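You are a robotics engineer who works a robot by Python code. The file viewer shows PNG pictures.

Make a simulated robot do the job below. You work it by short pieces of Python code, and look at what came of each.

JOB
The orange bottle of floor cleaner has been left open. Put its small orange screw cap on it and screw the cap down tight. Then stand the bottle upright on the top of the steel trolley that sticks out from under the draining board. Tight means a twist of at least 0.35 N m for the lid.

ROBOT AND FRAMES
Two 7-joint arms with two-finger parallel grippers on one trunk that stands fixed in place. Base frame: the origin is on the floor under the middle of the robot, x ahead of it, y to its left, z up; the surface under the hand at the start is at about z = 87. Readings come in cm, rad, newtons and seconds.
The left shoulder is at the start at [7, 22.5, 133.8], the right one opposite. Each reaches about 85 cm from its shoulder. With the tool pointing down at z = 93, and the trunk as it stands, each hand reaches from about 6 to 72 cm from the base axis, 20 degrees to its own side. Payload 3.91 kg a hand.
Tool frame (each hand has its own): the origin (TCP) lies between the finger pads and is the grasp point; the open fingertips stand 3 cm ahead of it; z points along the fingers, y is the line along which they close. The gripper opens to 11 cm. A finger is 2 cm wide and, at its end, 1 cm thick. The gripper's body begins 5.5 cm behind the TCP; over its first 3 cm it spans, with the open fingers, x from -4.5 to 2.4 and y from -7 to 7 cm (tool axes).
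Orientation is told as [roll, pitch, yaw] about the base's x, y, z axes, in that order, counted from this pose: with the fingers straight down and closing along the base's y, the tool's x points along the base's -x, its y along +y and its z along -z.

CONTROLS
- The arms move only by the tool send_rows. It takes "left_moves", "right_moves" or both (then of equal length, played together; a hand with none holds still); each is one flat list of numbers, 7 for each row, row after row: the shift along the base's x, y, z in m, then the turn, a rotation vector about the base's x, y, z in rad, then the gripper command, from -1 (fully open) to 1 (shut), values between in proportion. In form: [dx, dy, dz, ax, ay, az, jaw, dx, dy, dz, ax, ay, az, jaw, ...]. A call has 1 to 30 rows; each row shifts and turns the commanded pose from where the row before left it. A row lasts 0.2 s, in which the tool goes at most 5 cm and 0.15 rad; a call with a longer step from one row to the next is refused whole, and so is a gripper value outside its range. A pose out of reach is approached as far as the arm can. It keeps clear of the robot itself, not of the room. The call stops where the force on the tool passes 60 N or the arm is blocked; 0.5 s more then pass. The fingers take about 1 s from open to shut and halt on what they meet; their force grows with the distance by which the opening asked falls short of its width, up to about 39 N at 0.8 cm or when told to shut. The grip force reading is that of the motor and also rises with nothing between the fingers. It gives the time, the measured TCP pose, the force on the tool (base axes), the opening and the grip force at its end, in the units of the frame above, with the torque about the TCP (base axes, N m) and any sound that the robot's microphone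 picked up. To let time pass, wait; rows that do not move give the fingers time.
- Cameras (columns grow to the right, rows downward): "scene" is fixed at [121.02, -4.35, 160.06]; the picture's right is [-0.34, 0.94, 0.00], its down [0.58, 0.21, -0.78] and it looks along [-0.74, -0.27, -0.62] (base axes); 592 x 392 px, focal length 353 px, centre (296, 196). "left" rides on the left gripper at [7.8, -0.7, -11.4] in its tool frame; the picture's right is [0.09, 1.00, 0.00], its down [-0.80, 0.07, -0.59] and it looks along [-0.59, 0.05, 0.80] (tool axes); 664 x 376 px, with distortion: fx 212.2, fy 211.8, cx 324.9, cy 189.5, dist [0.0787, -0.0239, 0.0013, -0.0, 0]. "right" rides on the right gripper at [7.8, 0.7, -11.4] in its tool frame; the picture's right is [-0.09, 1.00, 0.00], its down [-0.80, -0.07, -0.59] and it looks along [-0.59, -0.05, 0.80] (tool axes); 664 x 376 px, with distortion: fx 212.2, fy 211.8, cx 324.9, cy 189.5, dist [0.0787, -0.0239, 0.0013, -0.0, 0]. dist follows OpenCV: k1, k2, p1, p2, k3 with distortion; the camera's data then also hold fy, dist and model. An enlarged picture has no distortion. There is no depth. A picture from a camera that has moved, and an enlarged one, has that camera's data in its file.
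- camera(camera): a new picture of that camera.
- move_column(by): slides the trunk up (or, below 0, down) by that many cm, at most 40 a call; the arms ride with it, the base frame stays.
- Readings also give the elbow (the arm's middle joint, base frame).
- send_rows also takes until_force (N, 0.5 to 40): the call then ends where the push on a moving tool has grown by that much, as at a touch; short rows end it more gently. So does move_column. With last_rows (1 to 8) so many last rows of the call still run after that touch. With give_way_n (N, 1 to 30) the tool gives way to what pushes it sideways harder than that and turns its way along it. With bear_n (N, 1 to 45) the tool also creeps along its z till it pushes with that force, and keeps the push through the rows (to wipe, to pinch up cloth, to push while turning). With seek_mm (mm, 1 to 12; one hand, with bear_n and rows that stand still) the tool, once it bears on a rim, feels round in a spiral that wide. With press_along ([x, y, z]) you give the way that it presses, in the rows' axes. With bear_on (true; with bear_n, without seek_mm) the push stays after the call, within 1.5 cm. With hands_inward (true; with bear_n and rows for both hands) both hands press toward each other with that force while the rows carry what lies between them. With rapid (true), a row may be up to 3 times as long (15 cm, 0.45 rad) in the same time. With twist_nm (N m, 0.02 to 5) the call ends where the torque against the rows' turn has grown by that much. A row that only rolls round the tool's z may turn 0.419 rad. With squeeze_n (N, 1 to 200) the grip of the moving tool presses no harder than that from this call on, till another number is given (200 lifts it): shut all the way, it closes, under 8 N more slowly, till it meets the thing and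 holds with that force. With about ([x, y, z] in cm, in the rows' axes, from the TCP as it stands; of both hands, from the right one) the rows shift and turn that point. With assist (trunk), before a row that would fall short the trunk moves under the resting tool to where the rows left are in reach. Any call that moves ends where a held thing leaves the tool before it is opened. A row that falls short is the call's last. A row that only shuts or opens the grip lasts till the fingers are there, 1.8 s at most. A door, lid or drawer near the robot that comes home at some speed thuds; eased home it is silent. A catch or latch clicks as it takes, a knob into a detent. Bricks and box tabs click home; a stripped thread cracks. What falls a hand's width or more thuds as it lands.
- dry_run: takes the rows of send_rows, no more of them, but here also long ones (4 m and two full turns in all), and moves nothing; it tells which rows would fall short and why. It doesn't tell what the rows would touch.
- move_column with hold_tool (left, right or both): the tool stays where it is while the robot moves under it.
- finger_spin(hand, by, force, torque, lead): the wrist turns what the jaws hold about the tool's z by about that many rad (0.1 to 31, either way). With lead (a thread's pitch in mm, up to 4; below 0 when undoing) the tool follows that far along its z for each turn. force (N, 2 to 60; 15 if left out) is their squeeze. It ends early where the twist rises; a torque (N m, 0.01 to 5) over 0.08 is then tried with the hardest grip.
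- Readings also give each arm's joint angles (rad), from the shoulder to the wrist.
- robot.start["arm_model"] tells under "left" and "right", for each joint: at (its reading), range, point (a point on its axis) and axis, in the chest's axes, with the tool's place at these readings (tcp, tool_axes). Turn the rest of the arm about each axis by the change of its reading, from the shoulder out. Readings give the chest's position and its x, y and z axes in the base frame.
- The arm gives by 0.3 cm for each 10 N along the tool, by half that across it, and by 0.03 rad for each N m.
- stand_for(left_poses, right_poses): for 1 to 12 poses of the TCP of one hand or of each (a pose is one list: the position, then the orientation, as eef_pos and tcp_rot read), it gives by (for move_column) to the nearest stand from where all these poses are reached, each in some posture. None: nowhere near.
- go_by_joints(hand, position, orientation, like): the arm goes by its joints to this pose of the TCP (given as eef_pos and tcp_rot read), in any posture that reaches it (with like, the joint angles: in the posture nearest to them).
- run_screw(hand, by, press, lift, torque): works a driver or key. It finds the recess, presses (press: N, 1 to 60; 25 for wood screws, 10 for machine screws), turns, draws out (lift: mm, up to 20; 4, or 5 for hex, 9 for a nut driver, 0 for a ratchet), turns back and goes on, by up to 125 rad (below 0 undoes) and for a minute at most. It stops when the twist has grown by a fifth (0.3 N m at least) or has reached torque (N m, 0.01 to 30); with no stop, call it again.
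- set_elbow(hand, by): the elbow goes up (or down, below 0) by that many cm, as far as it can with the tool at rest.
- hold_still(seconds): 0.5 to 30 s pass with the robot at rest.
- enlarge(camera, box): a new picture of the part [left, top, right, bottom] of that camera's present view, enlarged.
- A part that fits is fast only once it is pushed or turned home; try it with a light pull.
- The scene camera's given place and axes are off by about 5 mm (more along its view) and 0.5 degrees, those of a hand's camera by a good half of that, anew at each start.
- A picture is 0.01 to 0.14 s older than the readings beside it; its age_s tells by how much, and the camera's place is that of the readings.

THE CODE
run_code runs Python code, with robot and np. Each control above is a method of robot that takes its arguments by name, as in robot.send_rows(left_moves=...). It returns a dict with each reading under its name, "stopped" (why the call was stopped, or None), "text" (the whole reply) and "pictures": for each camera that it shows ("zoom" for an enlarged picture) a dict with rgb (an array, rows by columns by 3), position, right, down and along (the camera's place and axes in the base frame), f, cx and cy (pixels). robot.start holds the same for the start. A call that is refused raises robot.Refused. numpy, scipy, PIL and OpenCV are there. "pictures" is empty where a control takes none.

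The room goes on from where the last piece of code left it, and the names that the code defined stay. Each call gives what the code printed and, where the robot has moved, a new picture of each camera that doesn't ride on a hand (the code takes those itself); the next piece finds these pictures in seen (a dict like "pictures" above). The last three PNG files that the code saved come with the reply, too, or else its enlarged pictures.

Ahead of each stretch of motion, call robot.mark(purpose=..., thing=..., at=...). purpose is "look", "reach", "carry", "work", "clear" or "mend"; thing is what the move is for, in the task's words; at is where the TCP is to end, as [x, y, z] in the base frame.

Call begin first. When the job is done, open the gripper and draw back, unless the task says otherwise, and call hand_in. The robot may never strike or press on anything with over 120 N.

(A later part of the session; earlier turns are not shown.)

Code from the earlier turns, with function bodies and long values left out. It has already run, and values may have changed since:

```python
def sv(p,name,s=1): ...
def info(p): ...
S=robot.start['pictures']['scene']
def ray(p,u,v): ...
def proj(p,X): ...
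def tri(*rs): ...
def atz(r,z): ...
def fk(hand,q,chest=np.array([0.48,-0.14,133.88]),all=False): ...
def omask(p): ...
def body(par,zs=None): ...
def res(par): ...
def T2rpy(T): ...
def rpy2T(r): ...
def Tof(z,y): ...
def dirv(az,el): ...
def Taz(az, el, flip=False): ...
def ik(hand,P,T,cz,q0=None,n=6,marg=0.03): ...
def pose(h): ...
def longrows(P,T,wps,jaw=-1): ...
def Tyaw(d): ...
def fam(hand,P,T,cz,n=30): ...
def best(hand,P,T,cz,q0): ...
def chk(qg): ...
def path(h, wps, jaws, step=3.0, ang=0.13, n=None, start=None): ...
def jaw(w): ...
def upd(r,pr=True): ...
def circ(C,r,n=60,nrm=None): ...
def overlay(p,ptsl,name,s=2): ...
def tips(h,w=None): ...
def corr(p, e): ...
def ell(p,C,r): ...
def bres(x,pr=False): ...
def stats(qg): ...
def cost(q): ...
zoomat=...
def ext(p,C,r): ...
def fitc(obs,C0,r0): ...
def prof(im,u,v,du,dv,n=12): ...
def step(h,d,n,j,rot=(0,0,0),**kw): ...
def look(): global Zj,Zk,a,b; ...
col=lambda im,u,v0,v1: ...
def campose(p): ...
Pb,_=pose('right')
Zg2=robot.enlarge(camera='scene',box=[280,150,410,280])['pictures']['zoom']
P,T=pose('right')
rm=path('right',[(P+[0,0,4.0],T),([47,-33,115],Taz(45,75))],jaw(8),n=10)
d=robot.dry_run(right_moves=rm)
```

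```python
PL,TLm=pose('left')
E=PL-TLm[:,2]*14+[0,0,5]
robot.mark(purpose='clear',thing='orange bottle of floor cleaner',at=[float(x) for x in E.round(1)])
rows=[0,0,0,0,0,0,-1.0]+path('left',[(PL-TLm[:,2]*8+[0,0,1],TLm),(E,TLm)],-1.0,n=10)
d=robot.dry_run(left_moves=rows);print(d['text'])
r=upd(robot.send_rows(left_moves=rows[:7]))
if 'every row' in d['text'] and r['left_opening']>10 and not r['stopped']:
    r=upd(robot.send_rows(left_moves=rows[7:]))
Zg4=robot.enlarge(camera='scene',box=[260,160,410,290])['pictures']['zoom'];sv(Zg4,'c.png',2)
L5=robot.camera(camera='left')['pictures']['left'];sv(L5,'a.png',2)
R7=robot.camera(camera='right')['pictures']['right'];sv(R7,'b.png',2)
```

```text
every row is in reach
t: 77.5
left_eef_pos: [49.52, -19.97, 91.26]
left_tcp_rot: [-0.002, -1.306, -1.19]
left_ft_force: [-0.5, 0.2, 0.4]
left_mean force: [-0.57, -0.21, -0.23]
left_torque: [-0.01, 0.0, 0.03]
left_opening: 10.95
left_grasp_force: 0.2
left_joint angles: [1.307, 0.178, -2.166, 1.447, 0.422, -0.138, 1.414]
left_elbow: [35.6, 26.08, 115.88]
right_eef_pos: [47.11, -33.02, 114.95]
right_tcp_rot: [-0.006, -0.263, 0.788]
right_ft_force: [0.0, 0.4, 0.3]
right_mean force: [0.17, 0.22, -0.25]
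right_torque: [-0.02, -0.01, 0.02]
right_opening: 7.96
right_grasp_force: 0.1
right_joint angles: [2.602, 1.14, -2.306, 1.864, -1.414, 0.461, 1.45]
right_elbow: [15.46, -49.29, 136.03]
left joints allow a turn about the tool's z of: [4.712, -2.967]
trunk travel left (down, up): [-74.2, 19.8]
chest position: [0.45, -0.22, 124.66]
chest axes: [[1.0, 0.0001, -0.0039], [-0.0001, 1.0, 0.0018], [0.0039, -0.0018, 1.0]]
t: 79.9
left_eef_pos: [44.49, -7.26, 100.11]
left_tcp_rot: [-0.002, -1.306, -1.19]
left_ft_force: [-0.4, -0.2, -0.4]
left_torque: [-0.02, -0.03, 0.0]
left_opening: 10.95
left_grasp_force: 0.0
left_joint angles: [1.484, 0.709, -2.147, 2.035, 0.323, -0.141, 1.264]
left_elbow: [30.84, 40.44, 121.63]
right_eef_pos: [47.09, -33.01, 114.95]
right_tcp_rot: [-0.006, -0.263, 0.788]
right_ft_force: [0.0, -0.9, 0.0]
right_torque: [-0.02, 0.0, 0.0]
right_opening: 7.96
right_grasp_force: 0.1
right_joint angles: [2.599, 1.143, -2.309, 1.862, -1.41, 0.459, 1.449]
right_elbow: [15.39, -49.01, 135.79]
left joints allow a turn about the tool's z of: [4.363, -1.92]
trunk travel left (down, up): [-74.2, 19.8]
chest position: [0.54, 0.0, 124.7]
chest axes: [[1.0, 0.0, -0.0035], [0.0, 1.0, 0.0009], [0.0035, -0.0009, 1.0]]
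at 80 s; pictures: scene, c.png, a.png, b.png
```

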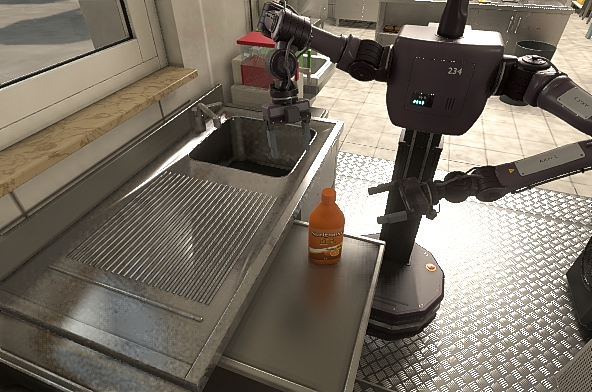

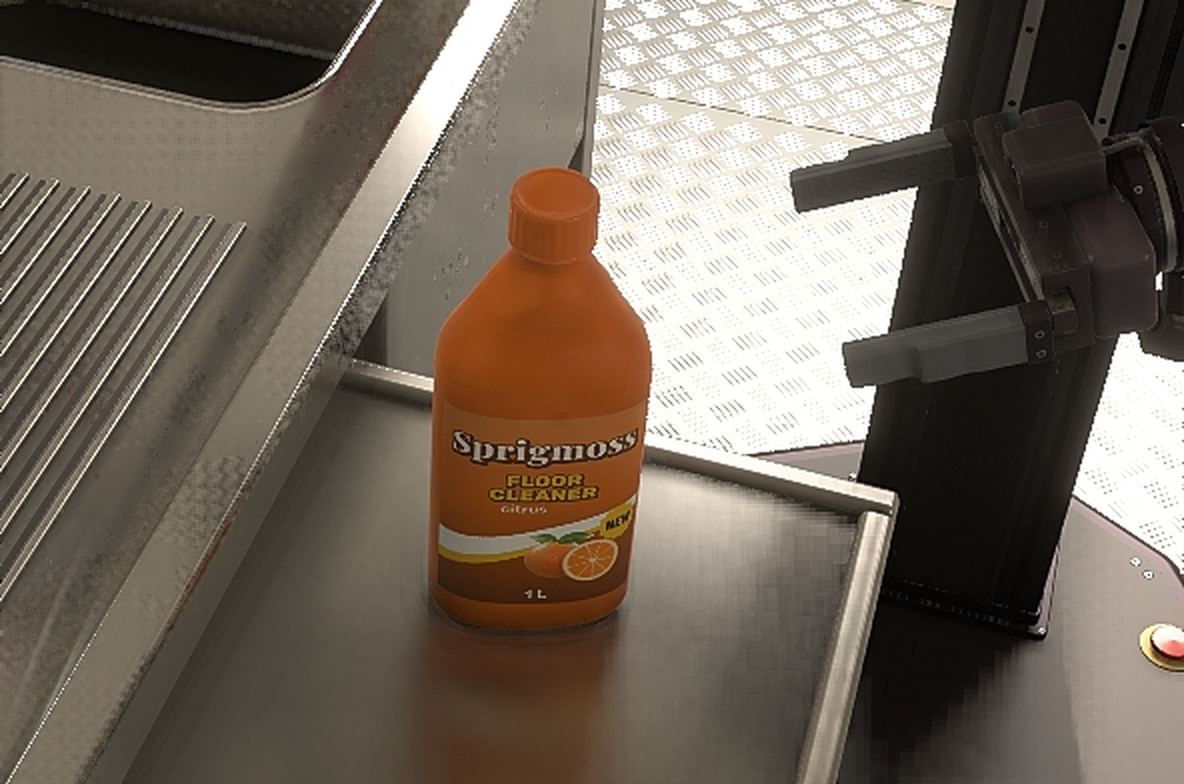

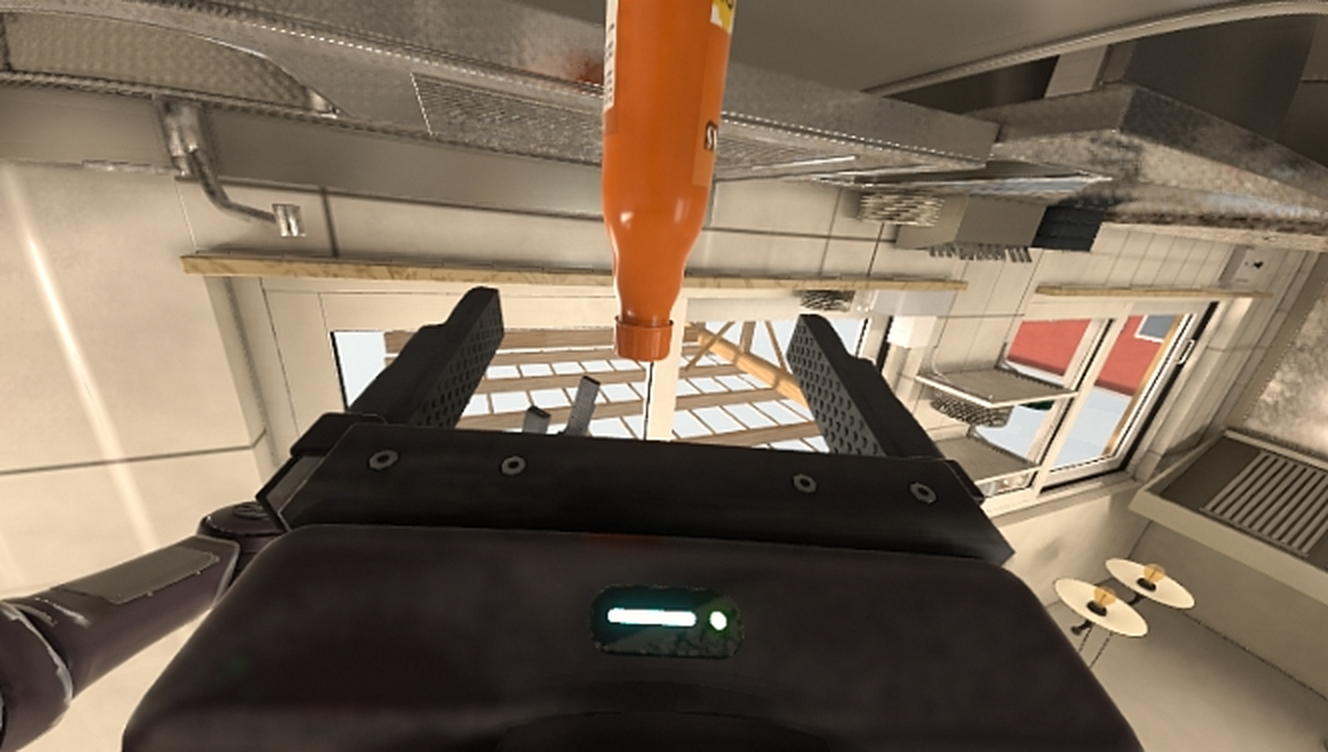

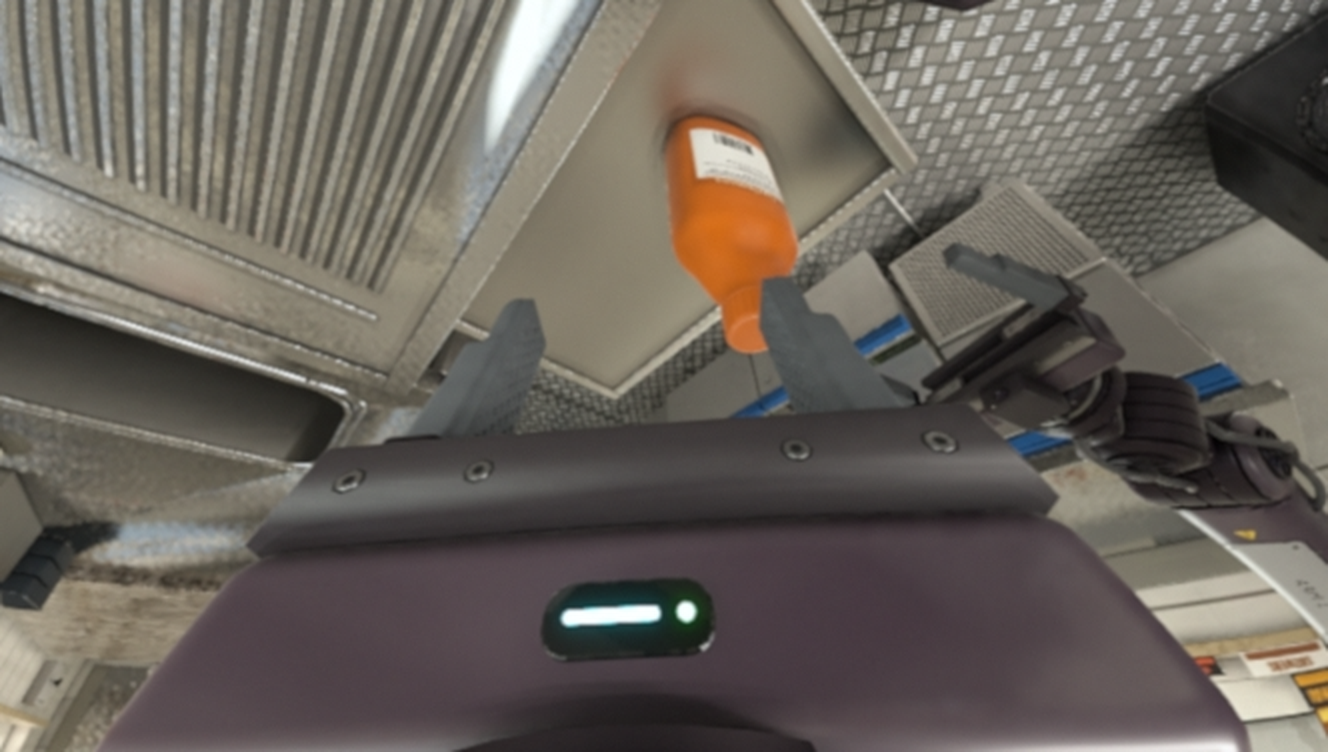

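```python
Zn=robot.enlarge(camera='left',box=[282,135,362,190])['pictures']['zoom'];sv(Zn,'a.png',2)
```

```text
at 80 s; pictures: a.png
```

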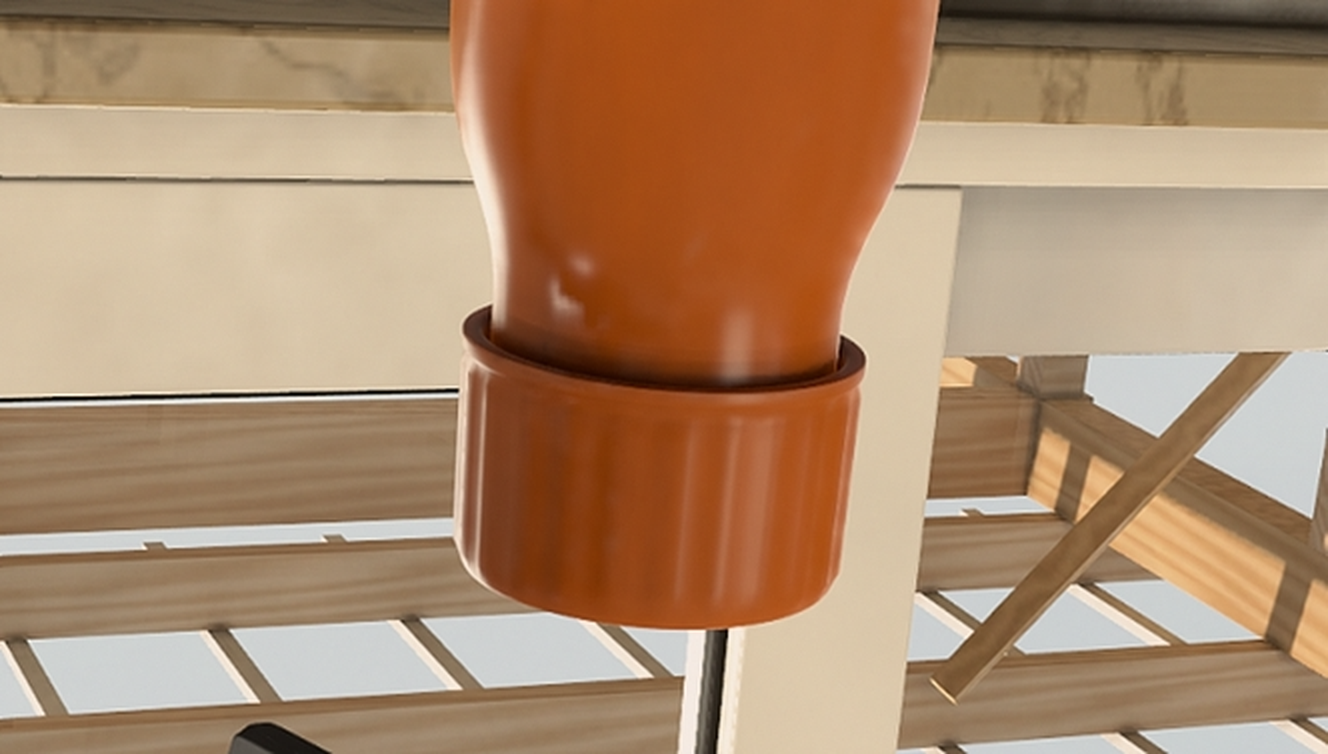

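Request:
hand_in()

```text
Handed in.
```

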